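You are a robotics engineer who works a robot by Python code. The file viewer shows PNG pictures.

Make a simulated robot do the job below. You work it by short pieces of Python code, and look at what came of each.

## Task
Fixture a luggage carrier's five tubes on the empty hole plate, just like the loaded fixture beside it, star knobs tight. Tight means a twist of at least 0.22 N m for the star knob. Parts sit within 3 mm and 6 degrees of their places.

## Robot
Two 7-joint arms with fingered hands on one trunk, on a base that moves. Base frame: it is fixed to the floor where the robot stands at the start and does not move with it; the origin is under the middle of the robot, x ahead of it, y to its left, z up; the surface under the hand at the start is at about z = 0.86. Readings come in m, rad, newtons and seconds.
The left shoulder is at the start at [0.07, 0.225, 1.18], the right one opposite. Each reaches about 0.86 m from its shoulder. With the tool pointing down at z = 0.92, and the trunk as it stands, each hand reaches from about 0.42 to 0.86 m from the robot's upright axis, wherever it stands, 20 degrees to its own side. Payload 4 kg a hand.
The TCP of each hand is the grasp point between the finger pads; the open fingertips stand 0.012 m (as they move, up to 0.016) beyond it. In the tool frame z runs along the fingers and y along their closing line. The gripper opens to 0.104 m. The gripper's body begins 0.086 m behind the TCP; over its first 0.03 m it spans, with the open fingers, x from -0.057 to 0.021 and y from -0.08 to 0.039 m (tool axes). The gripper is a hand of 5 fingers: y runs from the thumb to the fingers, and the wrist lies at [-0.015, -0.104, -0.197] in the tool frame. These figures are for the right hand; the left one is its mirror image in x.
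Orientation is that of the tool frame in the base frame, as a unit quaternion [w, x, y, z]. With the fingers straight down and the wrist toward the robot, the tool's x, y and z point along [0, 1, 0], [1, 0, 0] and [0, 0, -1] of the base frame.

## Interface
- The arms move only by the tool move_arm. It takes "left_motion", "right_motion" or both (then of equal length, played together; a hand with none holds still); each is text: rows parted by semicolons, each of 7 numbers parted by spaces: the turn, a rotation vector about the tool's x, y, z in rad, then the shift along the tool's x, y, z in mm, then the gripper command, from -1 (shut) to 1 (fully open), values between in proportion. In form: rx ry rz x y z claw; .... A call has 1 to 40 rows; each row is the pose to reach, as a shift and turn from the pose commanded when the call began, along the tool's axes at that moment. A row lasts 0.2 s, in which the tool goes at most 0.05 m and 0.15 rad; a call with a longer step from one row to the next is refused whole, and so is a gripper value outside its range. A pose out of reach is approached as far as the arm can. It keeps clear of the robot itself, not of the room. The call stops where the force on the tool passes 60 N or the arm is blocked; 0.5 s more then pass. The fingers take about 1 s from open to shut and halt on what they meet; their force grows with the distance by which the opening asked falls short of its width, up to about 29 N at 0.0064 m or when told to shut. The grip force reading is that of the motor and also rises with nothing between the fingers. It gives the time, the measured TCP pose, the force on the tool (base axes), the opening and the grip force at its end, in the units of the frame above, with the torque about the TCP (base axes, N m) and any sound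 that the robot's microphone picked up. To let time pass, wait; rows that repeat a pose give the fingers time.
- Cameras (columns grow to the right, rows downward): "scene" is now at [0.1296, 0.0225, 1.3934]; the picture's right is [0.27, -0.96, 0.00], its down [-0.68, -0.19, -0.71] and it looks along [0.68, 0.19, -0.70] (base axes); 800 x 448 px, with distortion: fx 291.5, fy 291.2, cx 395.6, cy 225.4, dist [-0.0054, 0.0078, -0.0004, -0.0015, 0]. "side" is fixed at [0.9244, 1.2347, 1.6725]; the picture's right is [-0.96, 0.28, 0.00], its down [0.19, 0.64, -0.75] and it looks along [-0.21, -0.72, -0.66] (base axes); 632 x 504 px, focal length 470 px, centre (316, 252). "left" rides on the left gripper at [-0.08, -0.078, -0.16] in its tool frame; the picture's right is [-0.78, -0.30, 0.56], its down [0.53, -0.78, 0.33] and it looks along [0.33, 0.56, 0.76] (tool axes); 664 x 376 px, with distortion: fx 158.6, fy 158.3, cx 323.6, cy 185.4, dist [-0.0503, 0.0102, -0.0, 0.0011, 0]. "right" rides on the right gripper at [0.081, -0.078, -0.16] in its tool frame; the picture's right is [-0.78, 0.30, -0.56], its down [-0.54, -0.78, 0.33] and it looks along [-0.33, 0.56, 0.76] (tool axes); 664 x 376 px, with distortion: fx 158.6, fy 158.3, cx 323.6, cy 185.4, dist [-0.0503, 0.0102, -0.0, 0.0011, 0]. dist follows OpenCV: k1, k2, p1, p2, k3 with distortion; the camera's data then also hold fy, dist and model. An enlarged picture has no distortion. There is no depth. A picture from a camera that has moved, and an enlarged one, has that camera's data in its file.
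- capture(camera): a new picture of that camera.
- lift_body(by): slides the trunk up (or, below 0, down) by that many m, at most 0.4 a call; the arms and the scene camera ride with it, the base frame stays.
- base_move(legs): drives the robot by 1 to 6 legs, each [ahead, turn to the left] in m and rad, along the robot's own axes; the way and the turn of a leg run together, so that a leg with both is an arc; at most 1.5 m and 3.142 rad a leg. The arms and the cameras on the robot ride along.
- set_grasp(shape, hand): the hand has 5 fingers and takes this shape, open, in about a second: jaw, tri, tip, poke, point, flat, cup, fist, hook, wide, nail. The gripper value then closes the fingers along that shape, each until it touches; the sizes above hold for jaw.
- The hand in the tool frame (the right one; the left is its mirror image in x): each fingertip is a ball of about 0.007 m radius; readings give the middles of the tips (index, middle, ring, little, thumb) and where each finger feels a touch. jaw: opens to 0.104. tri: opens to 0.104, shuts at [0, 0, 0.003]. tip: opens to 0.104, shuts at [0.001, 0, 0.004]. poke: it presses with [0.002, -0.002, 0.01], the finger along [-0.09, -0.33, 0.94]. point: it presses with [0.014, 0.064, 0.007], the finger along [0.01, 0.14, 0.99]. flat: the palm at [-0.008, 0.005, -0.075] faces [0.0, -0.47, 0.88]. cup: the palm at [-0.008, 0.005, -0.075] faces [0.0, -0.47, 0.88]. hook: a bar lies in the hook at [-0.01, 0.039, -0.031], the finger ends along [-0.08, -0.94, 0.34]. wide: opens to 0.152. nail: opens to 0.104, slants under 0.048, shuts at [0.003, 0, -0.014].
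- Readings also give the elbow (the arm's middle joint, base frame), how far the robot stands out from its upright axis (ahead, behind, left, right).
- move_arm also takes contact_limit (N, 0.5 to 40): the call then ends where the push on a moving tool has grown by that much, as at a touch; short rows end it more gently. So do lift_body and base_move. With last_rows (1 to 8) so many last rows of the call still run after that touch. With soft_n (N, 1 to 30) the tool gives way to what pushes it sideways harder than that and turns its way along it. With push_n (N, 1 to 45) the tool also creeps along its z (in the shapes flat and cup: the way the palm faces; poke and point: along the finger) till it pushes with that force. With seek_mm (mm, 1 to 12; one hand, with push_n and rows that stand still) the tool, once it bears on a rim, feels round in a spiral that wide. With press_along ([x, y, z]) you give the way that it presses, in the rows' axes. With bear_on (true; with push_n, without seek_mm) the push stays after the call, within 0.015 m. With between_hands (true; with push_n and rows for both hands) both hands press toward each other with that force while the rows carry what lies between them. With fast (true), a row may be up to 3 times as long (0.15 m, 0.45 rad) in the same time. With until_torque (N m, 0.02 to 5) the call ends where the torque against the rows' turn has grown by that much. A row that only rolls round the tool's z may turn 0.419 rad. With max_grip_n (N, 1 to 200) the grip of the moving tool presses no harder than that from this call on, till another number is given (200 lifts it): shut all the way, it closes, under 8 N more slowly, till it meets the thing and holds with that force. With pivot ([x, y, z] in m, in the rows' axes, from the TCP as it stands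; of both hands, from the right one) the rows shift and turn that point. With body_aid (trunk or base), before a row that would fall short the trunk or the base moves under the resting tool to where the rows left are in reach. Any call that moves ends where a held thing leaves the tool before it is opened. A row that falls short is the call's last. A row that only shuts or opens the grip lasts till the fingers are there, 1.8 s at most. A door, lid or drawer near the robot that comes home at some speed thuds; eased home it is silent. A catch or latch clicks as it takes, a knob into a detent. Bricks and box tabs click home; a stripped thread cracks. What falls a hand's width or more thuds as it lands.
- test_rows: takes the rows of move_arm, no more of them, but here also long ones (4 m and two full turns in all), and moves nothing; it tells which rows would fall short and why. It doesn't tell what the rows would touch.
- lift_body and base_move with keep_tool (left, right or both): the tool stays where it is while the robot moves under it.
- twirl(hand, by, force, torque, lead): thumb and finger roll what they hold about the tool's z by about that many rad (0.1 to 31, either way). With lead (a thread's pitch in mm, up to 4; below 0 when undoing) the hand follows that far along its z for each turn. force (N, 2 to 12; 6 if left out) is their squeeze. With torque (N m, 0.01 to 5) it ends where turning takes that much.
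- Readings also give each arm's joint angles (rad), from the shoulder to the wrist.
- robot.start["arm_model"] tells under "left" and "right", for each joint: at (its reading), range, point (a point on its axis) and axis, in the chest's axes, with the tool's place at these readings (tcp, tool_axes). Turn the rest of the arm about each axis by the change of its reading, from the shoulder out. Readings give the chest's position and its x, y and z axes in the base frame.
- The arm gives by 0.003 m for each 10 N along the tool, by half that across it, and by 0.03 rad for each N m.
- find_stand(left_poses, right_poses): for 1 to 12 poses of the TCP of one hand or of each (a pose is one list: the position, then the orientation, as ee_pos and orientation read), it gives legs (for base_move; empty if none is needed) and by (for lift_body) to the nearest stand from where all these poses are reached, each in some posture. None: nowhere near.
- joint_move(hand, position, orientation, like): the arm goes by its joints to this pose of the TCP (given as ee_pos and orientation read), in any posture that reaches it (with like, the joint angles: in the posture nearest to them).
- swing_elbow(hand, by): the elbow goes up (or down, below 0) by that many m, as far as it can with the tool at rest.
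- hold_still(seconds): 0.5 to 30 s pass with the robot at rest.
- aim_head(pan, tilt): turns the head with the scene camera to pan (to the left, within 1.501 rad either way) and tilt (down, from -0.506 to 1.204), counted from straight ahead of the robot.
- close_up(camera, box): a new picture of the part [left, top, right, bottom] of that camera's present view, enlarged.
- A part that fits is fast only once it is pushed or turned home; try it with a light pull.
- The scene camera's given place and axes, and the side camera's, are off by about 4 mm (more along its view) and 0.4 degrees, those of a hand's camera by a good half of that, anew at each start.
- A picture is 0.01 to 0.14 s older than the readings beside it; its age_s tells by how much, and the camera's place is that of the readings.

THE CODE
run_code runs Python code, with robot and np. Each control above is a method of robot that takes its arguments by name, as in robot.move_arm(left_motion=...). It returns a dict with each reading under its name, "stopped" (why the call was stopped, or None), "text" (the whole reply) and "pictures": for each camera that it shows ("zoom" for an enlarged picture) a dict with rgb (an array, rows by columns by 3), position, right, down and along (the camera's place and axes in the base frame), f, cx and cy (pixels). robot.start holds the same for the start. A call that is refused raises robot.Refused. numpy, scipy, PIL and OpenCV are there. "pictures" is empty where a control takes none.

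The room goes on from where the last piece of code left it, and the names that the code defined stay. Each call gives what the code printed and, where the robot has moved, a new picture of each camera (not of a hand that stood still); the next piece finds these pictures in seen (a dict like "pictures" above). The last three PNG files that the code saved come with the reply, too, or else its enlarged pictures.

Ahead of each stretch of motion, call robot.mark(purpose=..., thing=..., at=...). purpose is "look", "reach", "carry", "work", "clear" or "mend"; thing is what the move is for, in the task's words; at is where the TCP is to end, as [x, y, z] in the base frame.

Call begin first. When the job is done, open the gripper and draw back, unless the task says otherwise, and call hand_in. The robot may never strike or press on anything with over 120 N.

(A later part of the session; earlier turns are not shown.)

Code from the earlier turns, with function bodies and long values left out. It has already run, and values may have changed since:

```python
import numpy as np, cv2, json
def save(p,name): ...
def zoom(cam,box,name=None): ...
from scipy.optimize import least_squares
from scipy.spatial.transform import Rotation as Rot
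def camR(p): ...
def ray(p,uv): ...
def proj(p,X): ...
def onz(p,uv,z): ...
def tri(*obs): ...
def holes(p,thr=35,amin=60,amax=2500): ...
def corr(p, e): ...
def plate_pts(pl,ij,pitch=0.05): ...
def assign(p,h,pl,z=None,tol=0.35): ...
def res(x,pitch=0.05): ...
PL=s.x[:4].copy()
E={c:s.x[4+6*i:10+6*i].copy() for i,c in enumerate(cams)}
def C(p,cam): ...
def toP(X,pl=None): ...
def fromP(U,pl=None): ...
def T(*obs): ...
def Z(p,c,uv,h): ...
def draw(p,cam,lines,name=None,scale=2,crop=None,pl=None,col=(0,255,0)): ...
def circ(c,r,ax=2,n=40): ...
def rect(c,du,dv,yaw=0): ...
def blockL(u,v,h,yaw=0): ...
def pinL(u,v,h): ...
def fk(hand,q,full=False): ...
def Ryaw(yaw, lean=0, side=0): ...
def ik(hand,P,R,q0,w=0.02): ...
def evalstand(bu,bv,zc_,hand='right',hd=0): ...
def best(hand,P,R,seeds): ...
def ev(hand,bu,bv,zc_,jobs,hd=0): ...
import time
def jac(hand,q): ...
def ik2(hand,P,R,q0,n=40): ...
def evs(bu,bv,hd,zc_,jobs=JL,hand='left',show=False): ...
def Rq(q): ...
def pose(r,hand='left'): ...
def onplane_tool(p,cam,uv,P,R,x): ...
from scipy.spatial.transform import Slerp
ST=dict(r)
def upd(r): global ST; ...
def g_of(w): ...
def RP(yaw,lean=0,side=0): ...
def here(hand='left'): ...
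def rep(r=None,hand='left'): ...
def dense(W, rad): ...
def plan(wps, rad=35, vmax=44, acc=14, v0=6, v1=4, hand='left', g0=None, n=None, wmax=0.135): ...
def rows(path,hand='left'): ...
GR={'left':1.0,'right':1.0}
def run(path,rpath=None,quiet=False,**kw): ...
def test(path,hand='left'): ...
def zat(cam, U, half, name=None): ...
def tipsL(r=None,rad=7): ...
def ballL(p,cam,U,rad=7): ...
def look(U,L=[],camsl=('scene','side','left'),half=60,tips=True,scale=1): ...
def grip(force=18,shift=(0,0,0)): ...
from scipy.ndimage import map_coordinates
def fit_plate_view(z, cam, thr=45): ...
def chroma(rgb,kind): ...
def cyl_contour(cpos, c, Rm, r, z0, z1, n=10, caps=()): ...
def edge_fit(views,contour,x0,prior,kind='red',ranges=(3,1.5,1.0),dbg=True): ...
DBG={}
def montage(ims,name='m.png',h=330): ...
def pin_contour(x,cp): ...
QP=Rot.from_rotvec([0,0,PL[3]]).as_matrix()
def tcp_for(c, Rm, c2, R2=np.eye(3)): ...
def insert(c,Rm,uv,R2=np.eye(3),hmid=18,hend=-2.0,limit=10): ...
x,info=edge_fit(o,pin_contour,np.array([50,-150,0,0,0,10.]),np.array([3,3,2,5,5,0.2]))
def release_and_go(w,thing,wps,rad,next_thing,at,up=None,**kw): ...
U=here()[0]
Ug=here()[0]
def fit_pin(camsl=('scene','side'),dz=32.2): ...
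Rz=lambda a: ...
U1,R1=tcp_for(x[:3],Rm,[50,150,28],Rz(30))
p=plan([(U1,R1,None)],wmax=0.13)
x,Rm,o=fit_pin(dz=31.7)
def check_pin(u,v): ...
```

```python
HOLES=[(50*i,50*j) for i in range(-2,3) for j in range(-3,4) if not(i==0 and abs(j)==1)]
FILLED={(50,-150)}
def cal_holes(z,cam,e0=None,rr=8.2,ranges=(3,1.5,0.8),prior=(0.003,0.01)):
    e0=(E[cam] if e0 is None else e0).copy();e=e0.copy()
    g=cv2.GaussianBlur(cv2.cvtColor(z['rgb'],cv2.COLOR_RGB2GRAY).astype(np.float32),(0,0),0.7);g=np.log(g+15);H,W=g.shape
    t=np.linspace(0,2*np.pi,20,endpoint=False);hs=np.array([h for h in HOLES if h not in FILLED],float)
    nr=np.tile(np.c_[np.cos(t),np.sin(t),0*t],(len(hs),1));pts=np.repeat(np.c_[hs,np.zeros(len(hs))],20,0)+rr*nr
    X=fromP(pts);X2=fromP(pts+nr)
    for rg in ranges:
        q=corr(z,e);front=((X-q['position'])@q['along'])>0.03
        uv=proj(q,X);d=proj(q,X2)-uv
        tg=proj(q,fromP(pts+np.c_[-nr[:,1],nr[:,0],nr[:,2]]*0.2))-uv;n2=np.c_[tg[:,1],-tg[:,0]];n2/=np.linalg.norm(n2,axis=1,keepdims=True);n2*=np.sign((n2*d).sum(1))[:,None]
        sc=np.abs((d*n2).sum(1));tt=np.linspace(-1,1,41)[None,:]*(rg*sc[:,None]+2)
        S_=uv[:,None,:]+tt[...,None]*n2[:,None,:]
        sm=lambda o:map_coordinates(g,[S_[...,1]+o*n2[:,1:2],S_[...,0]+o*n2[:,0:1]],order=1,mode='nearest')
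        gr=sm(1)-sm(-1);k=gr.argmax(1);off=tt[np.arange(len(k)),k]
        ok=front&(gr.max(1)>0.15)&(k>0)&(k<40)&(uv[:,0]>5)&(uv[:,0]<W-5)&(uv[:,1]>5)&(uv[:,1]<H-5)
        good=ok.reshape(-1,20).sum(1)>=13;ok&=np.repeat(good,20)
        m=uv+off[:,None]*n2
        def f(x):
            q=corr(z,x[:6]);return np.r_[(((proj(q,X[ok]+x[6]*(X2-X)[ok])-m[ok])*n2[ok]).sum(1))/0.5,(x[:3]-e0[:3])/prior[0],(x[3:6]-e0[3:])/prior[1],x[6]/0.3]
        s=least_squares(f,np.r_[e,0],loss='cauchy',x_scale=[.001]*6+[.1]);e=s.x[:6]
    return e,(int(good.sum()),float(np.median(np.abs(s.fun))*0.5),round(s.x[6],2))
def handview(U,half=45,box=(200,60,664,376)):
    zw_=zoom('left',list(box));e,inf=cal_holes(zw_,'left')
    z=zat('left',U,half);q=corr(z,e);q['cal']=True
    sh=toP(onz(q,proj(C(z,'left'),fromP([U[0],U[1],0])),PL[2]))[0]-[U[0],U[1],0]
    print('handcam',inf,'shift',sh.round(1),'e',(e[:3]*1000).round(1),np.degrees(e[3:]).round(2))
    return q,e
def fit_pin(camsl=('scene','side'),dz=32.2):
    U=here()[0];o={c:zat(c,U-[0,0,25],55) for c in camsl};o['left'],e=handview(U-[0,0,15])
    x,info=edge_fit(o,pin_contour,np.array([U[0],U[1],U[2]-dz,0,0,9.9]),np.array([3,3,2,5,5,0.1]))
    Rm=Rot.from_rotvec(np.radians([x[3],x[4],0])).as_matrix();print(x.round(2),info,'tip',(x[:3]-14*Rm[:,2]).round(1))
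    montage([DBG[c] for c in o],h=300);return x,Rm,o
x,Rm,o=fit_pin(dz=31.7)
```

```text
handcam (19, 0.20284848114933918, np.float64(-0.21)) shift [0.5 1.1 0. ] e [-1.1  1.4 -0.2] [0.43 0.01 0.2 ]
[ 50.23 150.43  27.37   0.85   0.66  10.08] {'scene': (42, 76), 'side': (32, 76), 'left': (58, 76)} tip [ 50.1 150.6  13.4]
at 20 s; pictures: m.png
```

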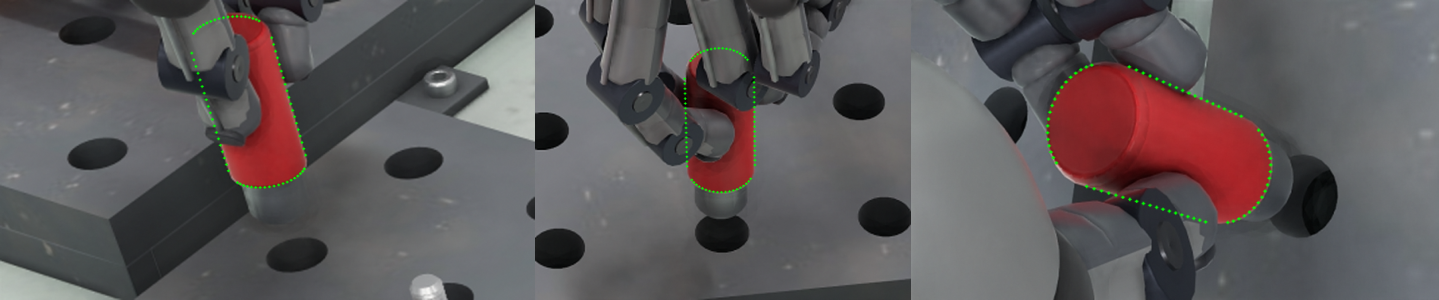

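```python
r=insert(x[:3],Rm,(50,150),hend=-1.5)
def seated_pin(u,v):
    o={c:zat(c,(u,v,20),55) for c in ('scene','side')};o['left'],_=handview((u,v,20))
    x,info=edge_fit(o,pin_contour,np.array([u,v,max(0,here()[0][2]-32),0,0,10]),np.array([3,3,2,5,5,0.1]));print('seated',x.round(2),info)
    return abs(x[2])<1.2 and np.hypot(x[0]-u,x[1]-v)<1.2
def next_pin(src,dst,yaw):
    U=here()[0]
    release_and_go(32,'stop pin',[((U[0],U[1],100),None,None),((25,src,100),RP(0),34),((25,src,21),None,None)],[42,45],'stop pin',(25,src,21),acc=11)
    grip(14);Ug=here()[0]
    robot.mark(purpose='carry',thing='stop pin',at=fromP([*dst,32])[0].tolist())
    run(plan([((Ug[0],Ug[1],110),None,None),((*dst,110),RP(yaw,1.5),None),((*dst,58),None,None)],rad=[45,42],acc=11))
    return fit_pin(dz=Ug[2]+12)
assert seated_pin(50,150);FILLED.add((50,150))
x,Rm,o=next_pin(-395,(-50,150),15)
```

```text
seat TCP [ 49.2 149.1  31.7]
t=22.0 stop=None U=[ 49.7 147.7  30.3] yaw=29.8 tilt=[-1.5  1.6] F=[-0.4  0.4 -0.4] M=[ 0.03 -0.01 -0.02] open=12.7 grip=14.0
   tips [[-9.3, 11.2, 3.7], [9.5, 11.1, 3.1], [0.8, -14.1, 2.1]] q [1.152, 0.717, -0.696, 0.73, 0.754, -1.04, 0.225] chest z 1.1801
   > left_touch: [[-0.0053, 0.0079, 0.0046], [0.0067, 0.0079, 0.0037], -, -, [0.0, -0.0102, 0.0019]]
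   > left joints allow a turn about the tool's z of: [0.524, -0.873]
handcam (16, 0.22552004508325368, np.float64(-0.17)) shift [-0.4  1.4  0. ] e [-0.8  1.8 -0.6] [ 0.35 -0.19  0.06]
seated [ 49.45 149.57  -0.13  -0.05   0.29  10.1 ] {'scene': (43, 76), 'side': (31, 76), 'left': (53, 76)}
t=27.8 stop=None U=[  23.6 -394.2   20.7] yaw=0.0 tilt=[-0.3  0. ] F=[-0.2 -1.3 -0.3] M=[ 0.01 -0.04 -0.02] open=32.6 grip=0.1
   tips [[-8.9, 24.2, 3.7], [8.7, 23.8, 3.6], [-0.2, -24.6, 2.8]] q [1.026, 0.234, -1.044, 1.548, 0.497, -1.471, 0.864] chest z 1.1801
   > left joints allow a turn about the tool's z of: [2.094, -1.047]
t=29.1 stop=None U=[  23.8 -393.9   21. ] yaw=0.0 tilt=[-0.3  0. ] F=[0.3 0.5 0.2] M=[ 0.   -0.02 -0.02] open=13.0 grip=7.6
   tips [[-9.1, 13.8, 3.4], [8.7, 10.3, 4.8], [-0.4, -17.0, 3.4]] q [1.026, 0.236, -1.044, 1.548, 0.497, -1.471, 0.862] chest z 1.1801
   > left_mean force: [0.06, 0.11, 0.25]
   > left_touch: [[-0.0069, 0.0078, 0.0034], [0.0048, 0.0057, 0.005], -, -, [-0.0022, -0.0119, 0.0031]]
   > left joints allow a turn about the tool's z of: [2.094, -1.047]
t=33.4 stop=None U=[-50.4 148.9  57.1] yaw=15.0 tilt=[-1.5 -0.2] F=[ 0.4  0.1 -1.4] M=[-0.02  0.04  0.01] open=10.9 grip=13.7
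   tips [[-9.1, 13.8, 3.4], [8.5, 7.7, 2.9], [0.5, -12.9, 1.6]] q [0.852, 1.063, -0.532, 1.208, 1.103, -1.121, 0.031] chest z 1.18
   > left_touch: [[-0.0063, 0.0095, 0.0034], [0.0048, 0.0058, 0.0044], -, -, [-0.0025, -0.0089, 0.0032]]
   > left joints allow a turn about the tool's z of: [0.873, -2.094]
handcam (24, 0.1955716313405986, np.float64(-0.28)) shift [1.1 0.3 0. ] e [ 0.  -0.2  0.2] [ 0.16 -0.15  0.12]
[-48.38 145.83  23.68  -1.33   2.95   9.99] {'scene': (39, 76), 'side': (34, 76), 'left': (61, 76)} tip [-49.1 145.5   9.7]
at 33 s; pictures: scene, left, side, m.png
```

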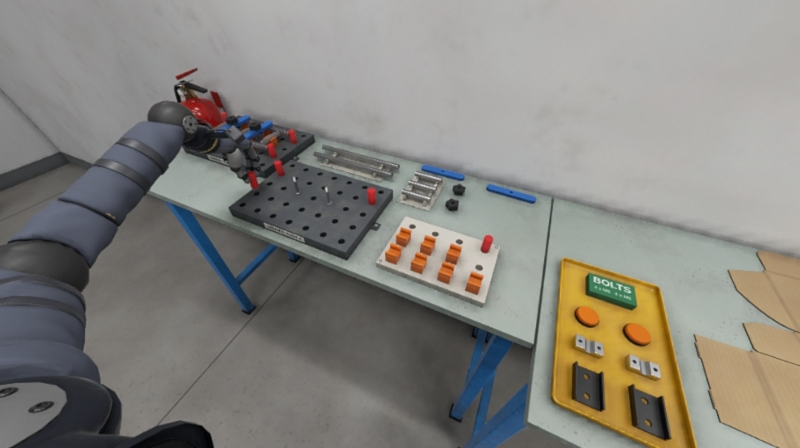

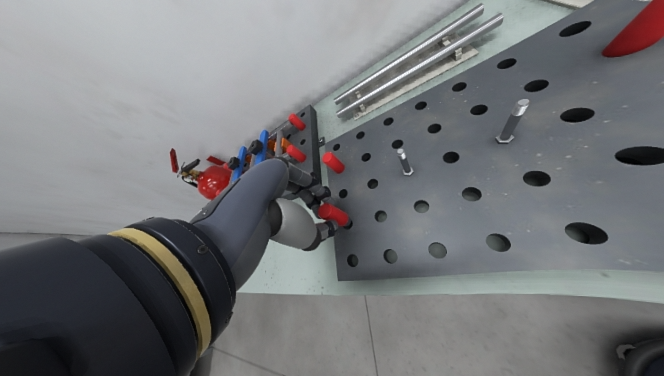

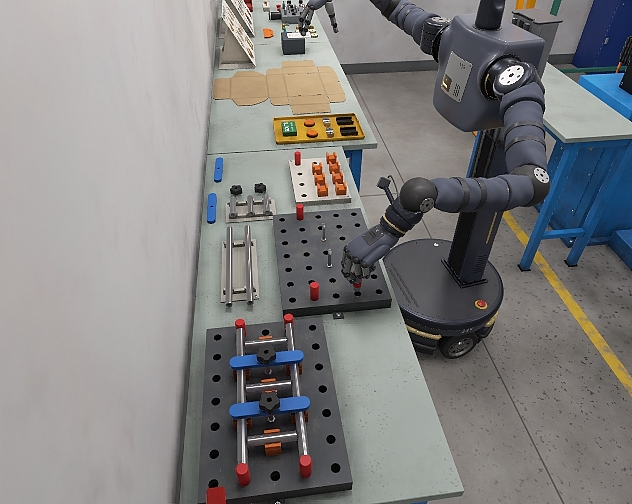

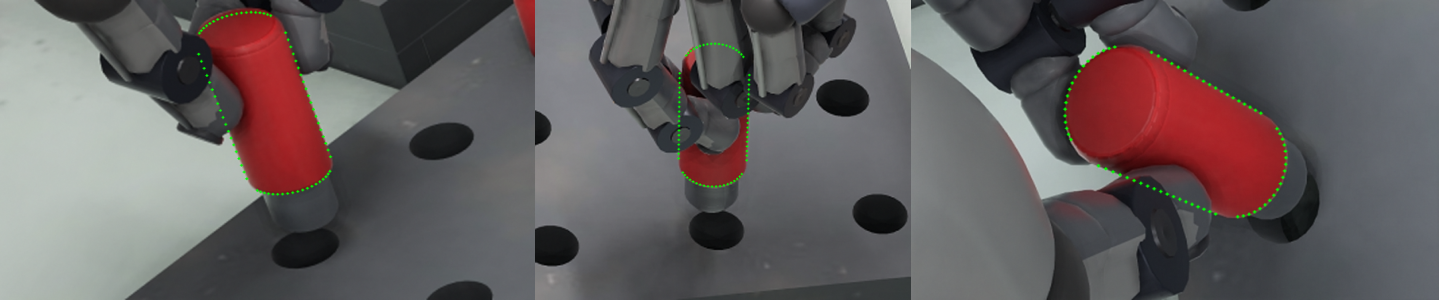

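```python
r=insert(x[:3],Rm,(-50,150.3),hmid=19.5,hend=-1.0)
assert seated_pin(-50,150);FILLED.add((-50,150))
def next_pin(src,dst,yaw):
    U=here()[0]
    release_and_go(32,'stop pin',[((U[0],U[1],100),None,None),((25.5,src-1.2,100),RP(0),34),((25.5,src-1.2,21),None,None)],[42,45],'stop pin',(25,src,21),acc=11)
    grip(14);Ug=here()[0]
    robot.mark(purpose='carry',thing='stop pin',at=fromP([*dst,32])[0].tolist())
    run(plan([((Ug[0],Ug[1],100),None,None),((dst[0],dst[1]+1,100),RP(yaw,2.5),None),((dst[0],dst[1]+1,60),None,None)],rad=[40,35],acc=11))
    return fit_pin(dz=Ug[2]+12)
x,Rm,o=next_pin(-455,(-50,-150),0)
```

```text
seat TCP [-53.7 152.6  33.3]
t=34.9 stop=None U=[-52.8 152.1  32.2] yaw=15.0 tilt=[-4.6  0.4] F=[-0.4 -0.1  0.5] M=[-0.02  0.03 -0.01] open=10.6 grip=13.6
   tips [[-9.1, 13.8, 3.4], [8.5, 7.7, 2.9], [0.5, -12.9, 1.6]] q [0.744, 1.087, -0.511, 1.246, 1.105, -0.995, 0.047] chest z 1.18
   > left_touch: [[-0.0064, 0.0104, 0.0035], [0.0044, 0.0062, 0.0044], -, -, [-0.0008, -0.0088, 0.003]]
   > left joints allow a turn about the tool's z of: [0.873, -2.094]
handcam (22, 0.20876821986236405, np.float64(-0.25)) shift [-0.8  0.6  0. ] e [-0.6  0.9 -0.8] [-0.01 -0.02  0.16]
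seated [-50.05 149.23   0.17  -0.75   0.07  10.09] {'scene': (41, 76), 'side': (31, 76), 'left': (61, 76)}
t=40.8 stop=None U=[  22.7 -456.7   22.5] yaw=0.0 tilt=[-0.4  0.1] F=[-0.2  0.6 -0.3] M=[-0.01  0.04  0.  ] open=35.7 grip=0.1
   tips [[-8.8, 23.5, 3.2], [9.4, 24.0, 3.9], [-0.1, -24.9, 3.2]] q [1.054, 0.082, -1.093, 1.454, 0.443, -1.501, 0.93] chest z 1.1813
   > left joints allow a turn about the tool's z of: [1.92, -1.222]
t=42.3 stop=None U=[  23.1 -456.1   22.3] yaw=0.0 tilt=[-0.4  0.1] F=[0.7 0.2 0.4] M=[-0.01 -0.01 -0.03] open=14.7 grip=7.5
   tips [[-9.5, 11.4, 4.2], [9.9, 13.0, 3.9], [-1.0, -19.0, 3.3]] q [1.054, 0.082, -1.091, 1.454, 0.443, -1.501, 0.93] chest z 1.1813
   > left_mean force: [0.12, 0.1, 0.17]
   > left_touch: [[-0.0039, 0.0068, 0.0042], [0.0059, 0.0078, 0.0051], -, -, [0.0016, -0.0119, 0.0036]]
   > left joints allow a turn about the tool's z of: [1.92, -1.222]
t=45.4 stop=None U=[ -48.  -146.1   61. ] yaw=0.0 tilt=[-2.2 -0.1] F=[ 0.4 -0.  -1.5] M=[-0.01  0.02  0.03] open=12.4 grip=14.5
   tips [[-9.4, 10.1, 3.7], [8.9, 12.1, 3.4], [-0.5, -14.9, 1.7]] q [0.808, 0.876, -0.684, 1.902, 0.826, -1.356, 0.56] chest z 1.1812
   > left_touch: [[-0.006, 0.0056, 0.0033], [0.0074, 0.0082, 0.0046], -, -, [0.0015, -0.0096, 0.0014]]
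   > left joints allow a turn about the tool's z of: [3.316, -2.443]
handcam (13, 0.17608105337160151, np.float64(-0.72)) shift [0.1 0.8 0. ] e [-0.1  1.5  1. ] [ 0.18 -0.19  0.05]
[ -48.44 -146.1    24.99   -2.06   -0.99    9.93] {'scene': (39, 76), 'side': (38, 76), 'left': (42, 76)} tip [ -48.2 -146.6   11. ]
at 45 s; pictures: scene, left, side, m.png
```

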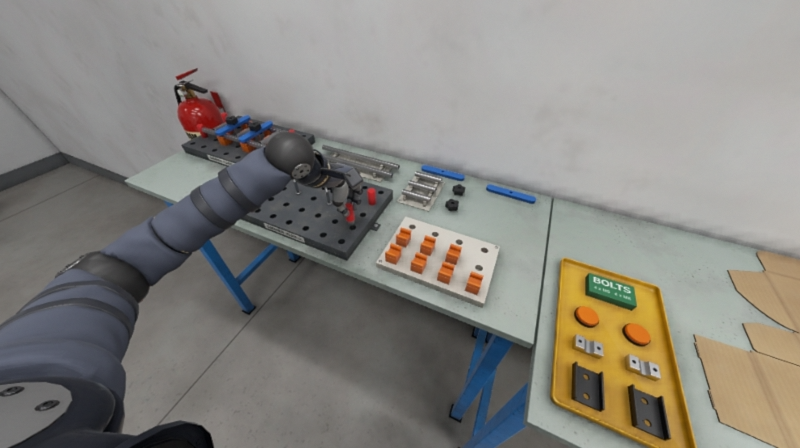

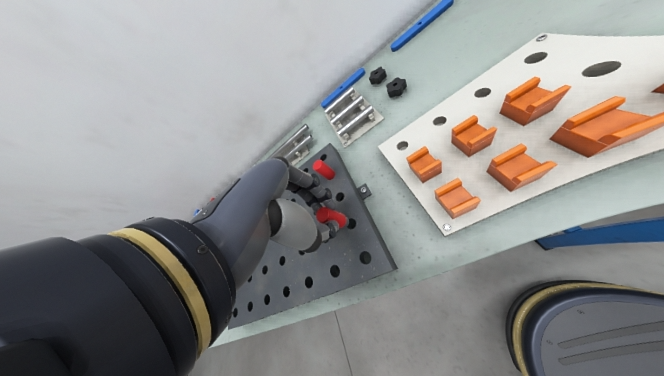

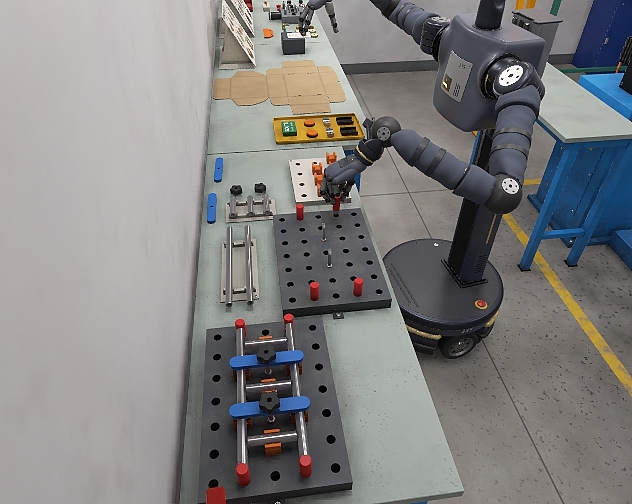

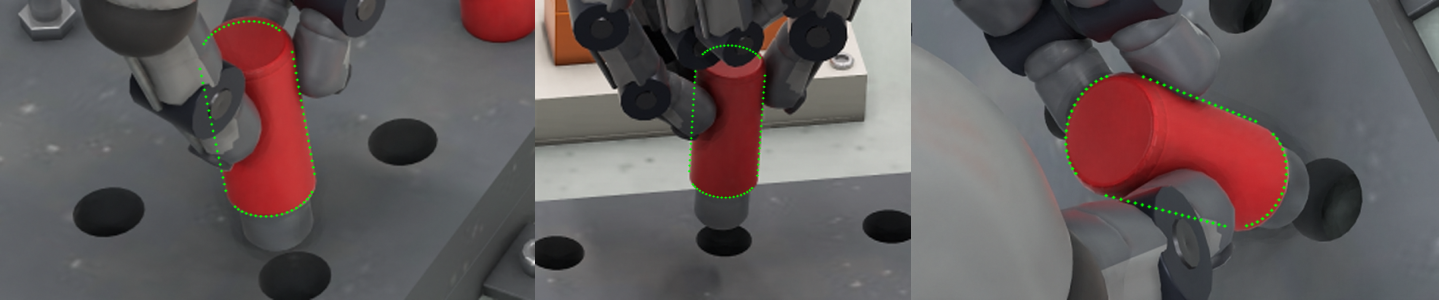

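```python
print(ST['robot x, y, heading'],ST['chest position'],ST['chest axes'])
r=insert(x[:3],Rm,(-50,-150.3),hmid=19.5,hend=-1.0)
print(seated_pin(-50,-150));FILLED.add((-50,-150))
print(ST['robot x, y, heading'],ST['chest position'],ST['chest axes'])
for c,u in (('scene',(-50,-365,0)),):
    z=zat(c,u,130);L=[]
    for uu in (-85,-30):
        for v in (-275,-335,-395,-455): L+=blockL(uu,v,-12)
    draw(z,c,L,'z1.png',scale=1)
```

```text
[-0.0003, -0.0018, 0.001] [-0.0002, -0.0001, 1.1812] [[1.0, 0.0, -0.0002], [0.0, 1.0, 0.0], [0.0002, 0.0, 1.0]]
seat TCP [ -48.9 -151.6   36. ]
t=47.1 stop=stopped in row 6 (left hand): the force on the tool changed by as much as was asked; the commanded pose now lies on the row's line, as far along as the tool got U=[ -48.3 -154.5   46.1] yaw=-0.2 tilt=[-1.2  1.9] F=[ 0.8 -0.2 -1.6] M=[0.02 0.   0.01] open=12.5 grip=14.5
   tips [[-8.4, 9.5, 2.9], [8.9, 12.1, 3.4], [-0.6, -15.0, 2.2]] q [0.826, 0.857, -0.74, 1.897, 0.784, -1.367, 0.581] chest z 1.1797
   > left_touch: [[-0.0049, 0.0044, 0.0026], [0.0084, 0.0083, 0.0037], -, -, [0.0016, -0.01, 0.0036]]
   > left joints allow a turn about the tool's z of: [3.316, -2.443]
   > stopped in row 6 (left hand): the force on the tool changed by as much as was asked; the commanded pose now lies on the row's line, as far along as the tool got
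handcam (13, 0.18099722328272658, np.float64(-0.78)) shift [-0.1 -1.   0. ] e [1.5 1.  0.6] [ 0.25 -0.19  0.14]
seated [ -48.08 -151.81   14.     -4.38   -0.33   10.  ] {'scene': (38, 76), 'side': (35, 76), 'left': (35, 76)}
False
[-0.0003, -0.0018, 0.001] [0.001, 0.0002, 1.1797] [[1.0, -0.0001, -0.0003], [0.0001, 1.0, 0.0001], [0.0003, -0.0001, 1.0]]
at 47 s; pictures: scene, left, side, z1.png
```

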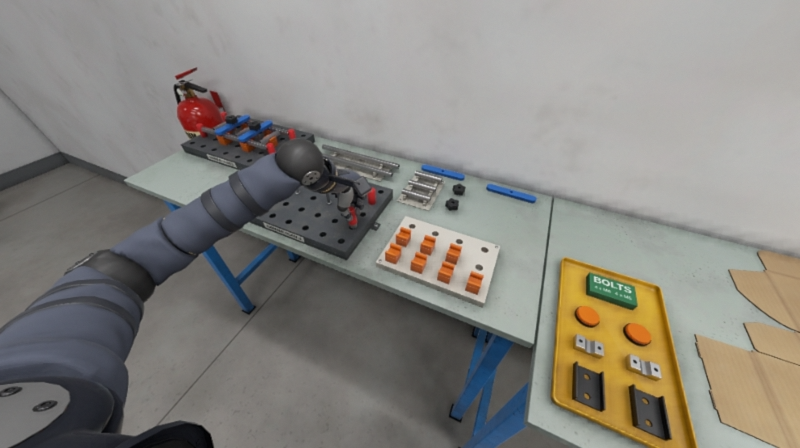

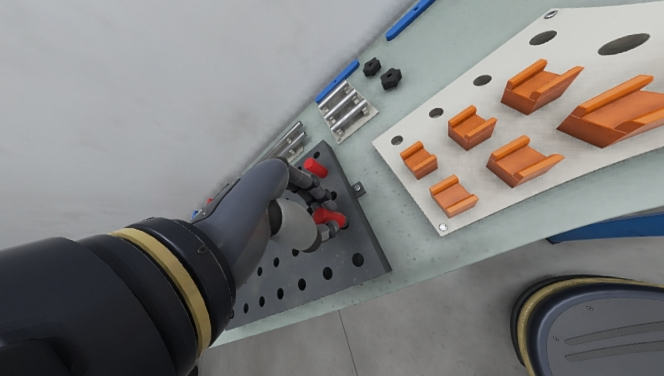

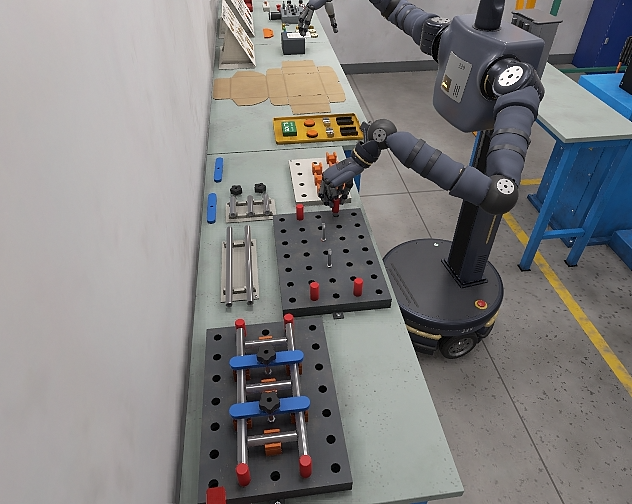

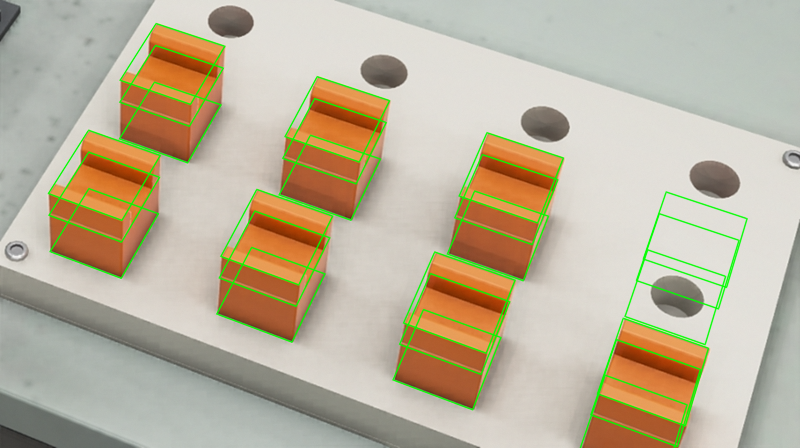

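```python
import re
def tips_at(row):
    t=robot.test_rows(left_motion=row)
    m=re.search(r'base frame\): (\[\[.*\]\])',t['text']);return np.array(json.loads(m.group(1))),t
a,t=tips_at('0 0 0 0 0 0 -1');print(t)
def cmd_offset(n=8):
    P,R=pose(ST);tp=np.array(ST['left_fingertips']);o=[]
    for k in range(n):
        d=np.full(3,(k+0.5)/n-0.5)/1000;dt=R.T@d*1000
        a,_=tips_at(f'0 0 0 {dt[0]:.3f} {dt[1]:.3f} {dt[2]:.3f} -1');o.append(a-d-(tp@R.T+P))
    return np.mean(o,0)@QP*1000
print(cmd_offset().round(2))
r2=robot.capture(camera='scene');print(r2.keys());print(r2['pictures']['scene']['position'],robot.start['pictures']['scene']['position'])
zq=zoom('scene',[222,150,402,265]);e,inf=cal_holes(zq,'scene',prior=(0.002,0.002));print(inf,(e-E['scene'])*1000)
```

```text
{'stopped': None, 'text': 'every row is in reach\nleft fingertips at the last pose, as now bent (base frame): [[0.583, 0.238, 0.933], [0.589, 0.255, 0.933], [0.573, 0.271, 1.003], [0.573, 0.283, 1.007], [0.56, 0.25, 0.934]]', 'every row is in reach': '', 'left fingertips at the last pose, as now bent (base frame)': [[0.583, 0.238, 0.933], [0.589, 0.255, 0.933], [0.573, 0.271, 1.003], [0.573, 0.283, 1.007], [0.56, 0.25, 0.934]], 'pictures': {}}
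[[-1.74  0.93  0.46]
 [-1.31  0.55 -0.04]
 [-1.7   0.94  0.91]
 [-1.13  0.69  0.95]
 [-1.14  1.16  0.62]]
dict_keys(['stopped', 'text', 'taken', 'pictures'])
[0.1298 0.0221 1.3927] [0.1296 0.0225 1.3934]
(12, 0.13409257078937548, np.float64(-0.41)) [ 0.1223  0.0381  0.7635 -0.1556 -0.2069 -0.2141]
at 47 s; pictures: scene, side, 143_zoom.png
```

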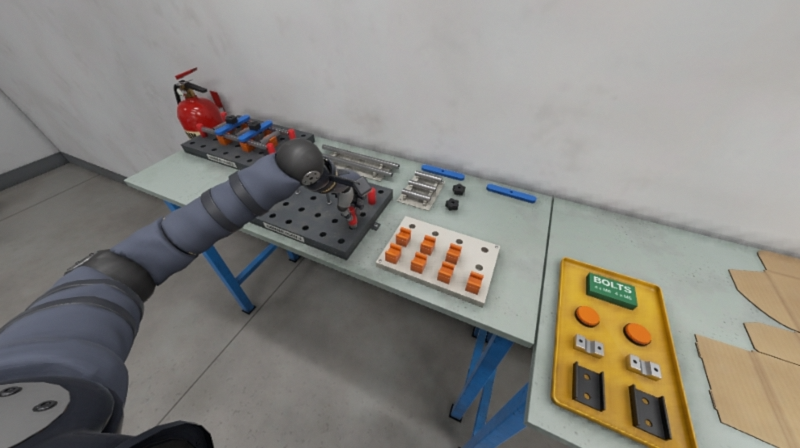

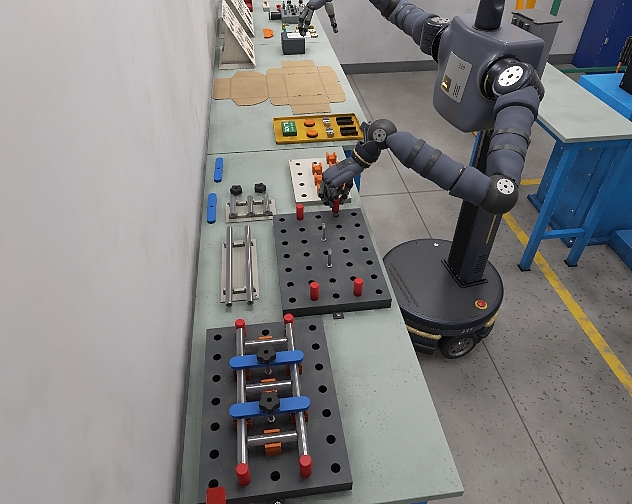

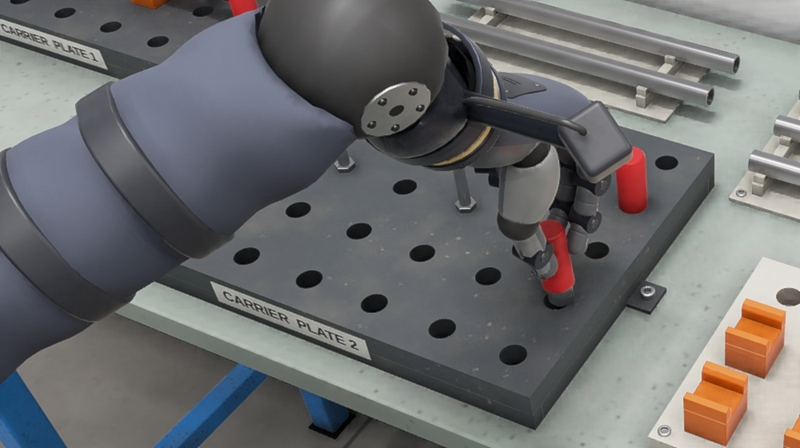

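```python
def calview(cam,U,half=55):
    if cam=='left':
        zw_=zoom('left',[200,60,664,376]);e,inf=cal_holes(zw_,'left',rr=8.0,ranges=(2.5,1.2,0.6))
    elif cam=='scene':
        zw_=zoom('scene',SCBOX);e,inf=cal_holes(zw_,'scene',rr=8.0,ranges=(2,1,0.6),prior=(0.0015,0.001))
    else: e,inf=E[cam],None
    z=zat(cam,U,half);q=corr(z,e);q['cal']=True;q['inf']=inf;q['e']=e
    return q
SCBOX=[222,150,402,265]
def views(U,half=55,camsl=('scene','side','left')):
    return {c:calview(c,np.array(U,float),half) for c in camsl}
def tiltR(x): return Rot.from_rotvec(np.radians([x[3],x[4],0])).as_matrix()
o=views((-50,-150,25))
for cs in (('scene','side'),('scene','left'),('side','left'),('scene','side','left')):
    x,info=edge_fit({c:o[c] for c in cs},pin_contour,np.array([-48,-152,14,-2,0,10.]),np.array([3,3,2,5,5,0.1]))
    print(cs,x.round(2),info,(x[:3]-14*tiltR(x)[:,2]).round(1))
print([o[c]['inf'] for c in o])
ims=[]
for c in o:
    ims.append(draw(o[c],None,[circ([50*i,50*j,0],8) for i in range(-2,3) for j in range(-3,0)]+[circ(x[:3],10),circ(x[:3]-12*tiltR(x)[:,2],7.8)],scale=1))
montage(ims,h=380)
```

```text
('scene', 'side') [ -47.95 -151.74   13.79   -3.11   -1.06    9.96] {'scene': (36, 76), 'side': (42, 76)} [ -47.7 -152.5   -0.2]
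('scene', 'left') [ -49.47 -152.78   15.24   -4.77    1.09    9.88] {'scene': (40, 76), 'left': (52, 76)} [ -49.7 -153.9    1.3]
('side', 'left') [ -48.46 -152.1    13.63   -5.65    1.04    9.8 ] {'side': (38, 76), 'left': (46, 76)} [ -48.7 -153.5   -0.3]
('scene', 'side', 'left') [ -48.26 -152.01   13.79   -5.06    0.38    9.93] {'scene': (37, 76), 'side': (38, 76), 'left': (39, 76)} [ -48.4 -153.2   -0.2]
[(12, 0.15021678702696836, np.float64(-0.21)), None, (13, 0.19281428623578112, np.float64(-0.58))]
at 47 s; pictures: m.png
```

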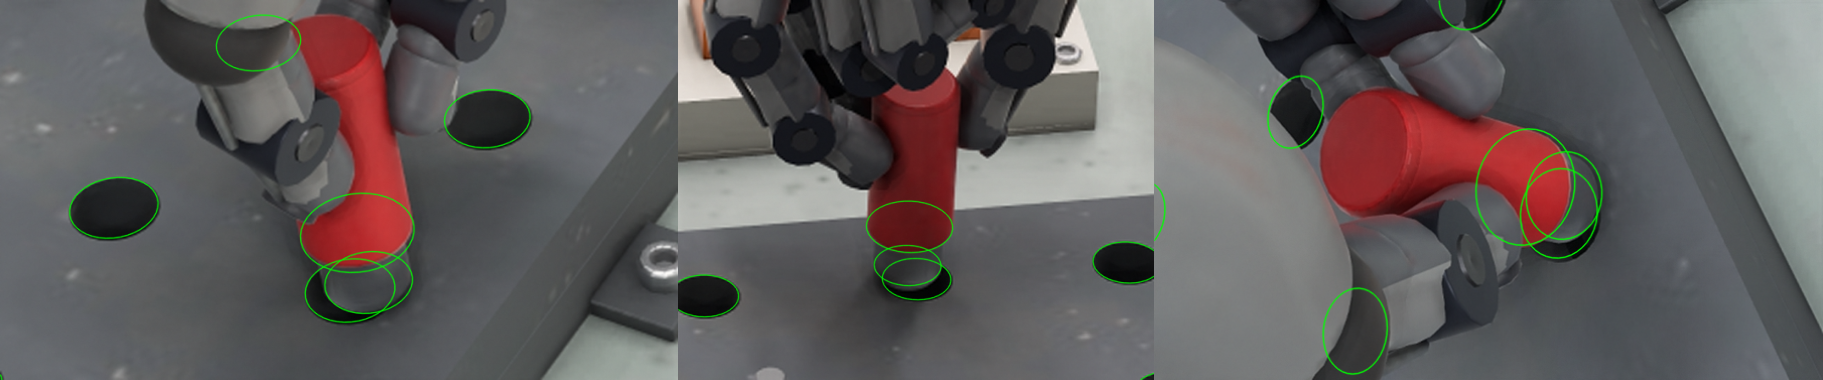

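```python
robot.mark(purpose='mend',thing='stop pin',at=fromP([-50,-150,32])[0].tolist())
x=np.array([-48.1,-151.9,13.8,-4.2,-0.3,10]);Rm=tiltR(x)
U1,R1=tcp_for(x[:3],Rm,[-50,-150,16.5]);U2,_=tcp_for(x[:3],Rm,[-50,-150,-1])
U0=here()[0]
p=[(fromP((U0+U1)/2+[0,0,1])[0],Slerp([0,1],Rot.from_matrix([pose(ST)[1],R1]))(0.5).as_matrix(),-1),(fromP(U1)[0],R1,-1)]+[(fromP(U1+(U2-U1)*t)[0],R1,-1) for t in (0.15,0.4,0.7,1)]
run(p,contact_limit=10)
def seated_pin(u,v):
    o=views((u,v,20))
    x,info=edge_fit(o,pin_contour,np.array([u,v,max(0,here()[0][2]-32),0,0,10]),np.array([3,3,2,5,5,0.1]));print('seated',x.round(2),info)
    montage([DBG[c] for c in o],h=260)
    return abs(x[2])<1.2 and np.hypot(x[0]-u,x[1]-v)<1.2
print(seated_pin(-50,-150))
```

```text
t=48.7 stop=None U=[ -50.7 -154.8   31.9] yaw=-0.2 tilt=[-0.9  5.8] F=[ 1.7 -0.2 -0.4] M=[-0.   -0.05  0.02] open=11.1 grip=13.9
   tips [[-9.5, 7.0, 3.1], [8.9, 12.1, 3.4], [-0.6, -15.0, 2.2]] q [0.815, 0.843, -0.78, 1.908, 0.703, -1.382, 0.588] chest z 1.1799
   > left_touch: [[-0.0048, 0.0049, 0.0042], [0.0068, 0.0078, 0.0044], -, -, [0.0016, -0.0095, 0.0031]]
   > left joints allow a turn about the tool's z of: [3.316, -2.269]
seated [ -50.82 -150.62   -0.01   -2.47    1.38    9.94] {'scene': (29, 76), 'side': (38, 76), 'left': (51, 76)}
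True
at 49 s; pictures: scene, left, side, m.png
```

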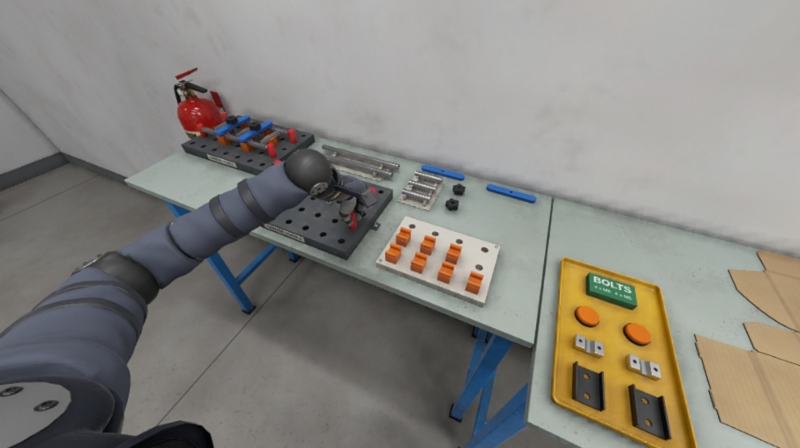

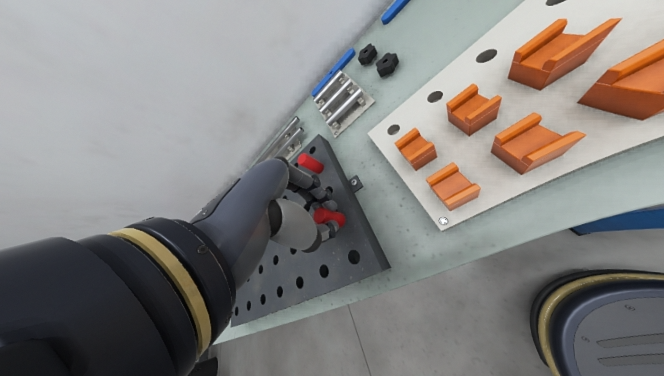

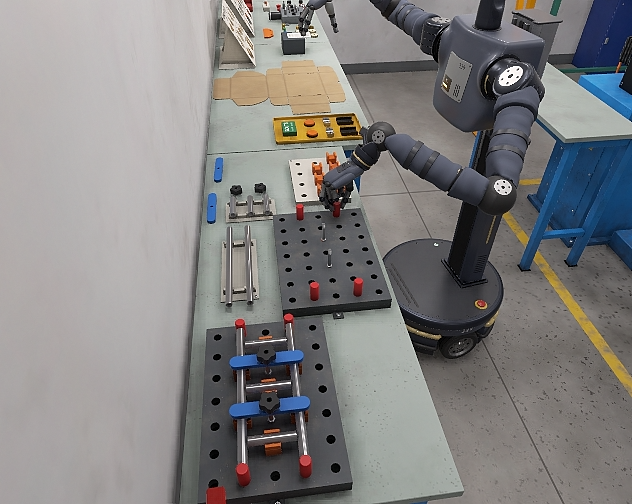

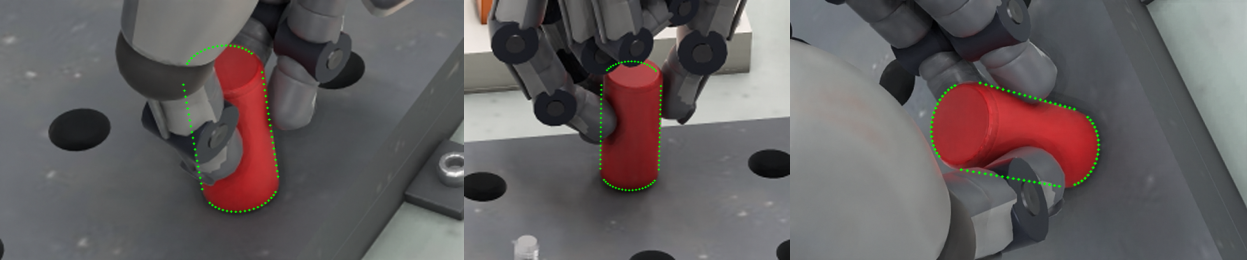

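```python
def est_cmd():
    q=[tips_at(f'{a} 0 0 0 -1')[0] for a in ('0 0 0','3.14159 0 0','0 3.14159 0','0 0 3.14159')]
    P=np.mean(q,axis=(0,1));ax=[]
    for d in ('400 0 0','0 400 0'):
        ax.append((tips_at(f'0 0 0 {d} -1')[0]-q[0]).mean(0)/0.4)
    M=np.c_[ax[0],ax[1],np.cross(*ax)];u_,_,vt=np.linalg.svd(M)
    return P,u_@vt,np.linalg.norm(ax,axis=1)
t0=time.time();Pc,Rc,nn=est_cmd();print(toP(Pc),here(),np.degrees(Rot.from_matrix(pose(ST)[1].T@Rc).as_rotvec()),nn,time.time()-t0)
```

```text
[[ -51.2736 -154.3844   31.4349]] (array([ -50.7107, -154.7527,   31.8849]), np.float64(-0.19238337437686492), array([-0.9232,  5.846 , -0.0471])) [-0.0865  0.2933  0.0773] [1.0004 1.0001] 2.8050537109375
at 49 s; pictures: scene, side
```

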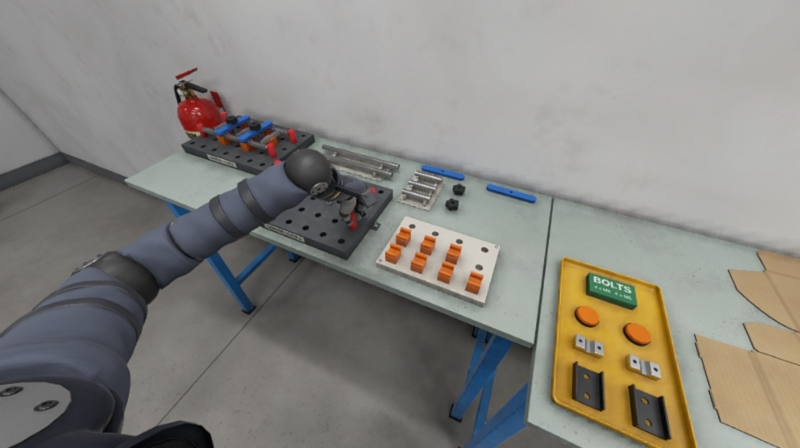

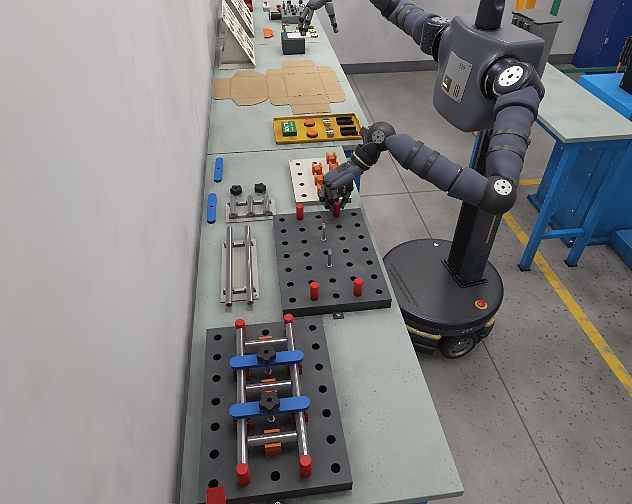

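```python
CMD=(Pc,Rc)
def pose_meas(r,hand='left'): return np.array(r[hand+'_ee_pos']),Rq(r[hand+'_orientation'])
def pose(r,hand='left'): return CMD if hand=='left' else pose_meas(r,hand)
def tipsL(r=None,rad=7):
    P,R=pose_meas(ST);return toP(np.array(ST['left_fingertips'])@R.T+P)
def rep(r=None,hand='left'):
    r=ST;U,y,t=here();Pm,Rm_=pose_meas(r);F=np.array(r['left_force'])@QP;M=np.array(r['left_moment'])@QP
    print(f"t={r['clock']} cmd={U.round(1)} yaw={y:.1f} tilt={t[:2].round(1)} meas-cmd={(toP(Pm)[0]-U).round(1)} F={F.round(1)} M={M.round(2)} open={r['left_opening']*1000:.1f} grip={r['left_grasp_force']} q={r['left_joint angles']}")
    known=('clock','left_ee','left_or','left_force:','left_mom','left_open','left_grasp','left_shape','left_fingertips','left_joint','left_elbow','right_','trunk','robot x','stands','chest','head','left joints allow','left_mean')
    for l in r['text'].split('\n'):
        if not l.startswith(known): print('   >',l)
def resync():
    global CMD
    CMD=est_cmd()[:2]
def run(path,rpath=None,quiet=False,**kw):
    global CMD
    a=dict(left_motion=rows(path))
    if rpath is not None:a['right_motion']=rows(rpath,'right')
    r=upd(robot.move_arm(**a,**kw));GR['left']=path[-1][2];CMD=(path[-1][0],path[-1][1])
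    if r['stopped'] or 'out of reach' in r['text'] or any(k in kw for k in ('push_n','soft_n','seek_mm')): resync();quiet=False
    if not quiet:rep()
    return r
def blockR(x): return Rot.from_rotvec(np.radians([x[3],x[4],0])).as_matrix()@Rz(x[5])
def make_block_contour(x0):
    a,b,H=15,13,30;cache={}
    ed=[]
    for su in (-1,1):
        for sv in (-1,1): ed.append(((su*a,sv*b,1),(su*a,sv*b,H-1),(su,0,0),(0,sv,0)))
        ed.append(((su*a,-b+1,0),(su*a,b-1,0),(su,0,0),(0,0,-1)))
        ed.append(((su*a,-b+1,H),(su*a,b-1,H),(su,0,0),(0,0,1)))
        ed.append(((-a+1,su*b,0),(a-1,su*b,0),(0,su,0),(0,0,-1)))
        ed.append(((-7,su*b,20),(7,su*b,20),(0,su,0),(0,0,1)))
    def contour(x,cp):
        key=tuple(np.round(cp,1))
        if key not in cache:
            c=(cp-x0[:3])@blockR(x0);P_=[];N_=[]
            for p0,p1,n1,n2 in ed:
                p0,p1,n1,n2=map(lambda v:np.array(v,float),(p0,p1,n1,n2));m=(p0+p1)/2
                if ((c-m)@n1>0)!=((c-m)@n2>0):
                    for t in np.linspace(0,1,12):P_.append(p0+(p1-p0)*t);N_.append((n1+n2)/1.414)
            P_=np.array(P_);N_=np.array(N_)
            # make the normals square to the edge and to the line of sight
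            T_=np.repeat(P_[1::12]-P_[0::12],12,0);V=c-P_;NN=np.cross(T_,V);NN/=np.linalg.norm(NN,axis=1,keepdims=True);NN*=np.sign((NN*N_).sum(1))[:,None]
            cache[key]=(P_,NN)
        P_,N_=cache[key];R=blockR(x);return P_@R.T+x[:3],N_@R.T
    return contour
def fit_block(x0,camsl=('scene','side','left'),show=True,rng=(3,1.5,0.8)):
    x0=np.array(x0,float);o=views(x0[:3]+[0,0,10],55,camsl)
    x,info=edge_fit(o,make_block_contour(x0),x0,np.array([3,3,2,4,4,4]),ranges=rng)
    print('block',x.round(2),info,'tip',(x[:3]-14*blockR(x)[:,2]).round(1))
    if show:montage([DBG[c] for c in o],h=280)
    return x,o
U=here()[0]
src=(-30,-335)
release_and_go(32,'stop pin',[((U[0],U[1],78),None,None),((*src,78),RP(0),38),((*src,12),None,None)],[32,35],'V-block',(*src,12),acc=10)
o=look((*src,10),blockL(*src,-12),half=60)
```

```text
t=52.7 cmd=[ -30. -335.   12.] yaw=0.0 tilt=[0. 0.] meas-cmd=[-1.5  0.7  1.3] F=[-0.3 -0.4  0.1] M=[0.   0.   0.01] open=38.6 grip=0.1 q=[0.89, 0.435, -0.96, 1.829, 0.503, -1.534, 0.85]
at 53 s; pictures: scene, left, side, z1.png, z2.png, z3.png
```

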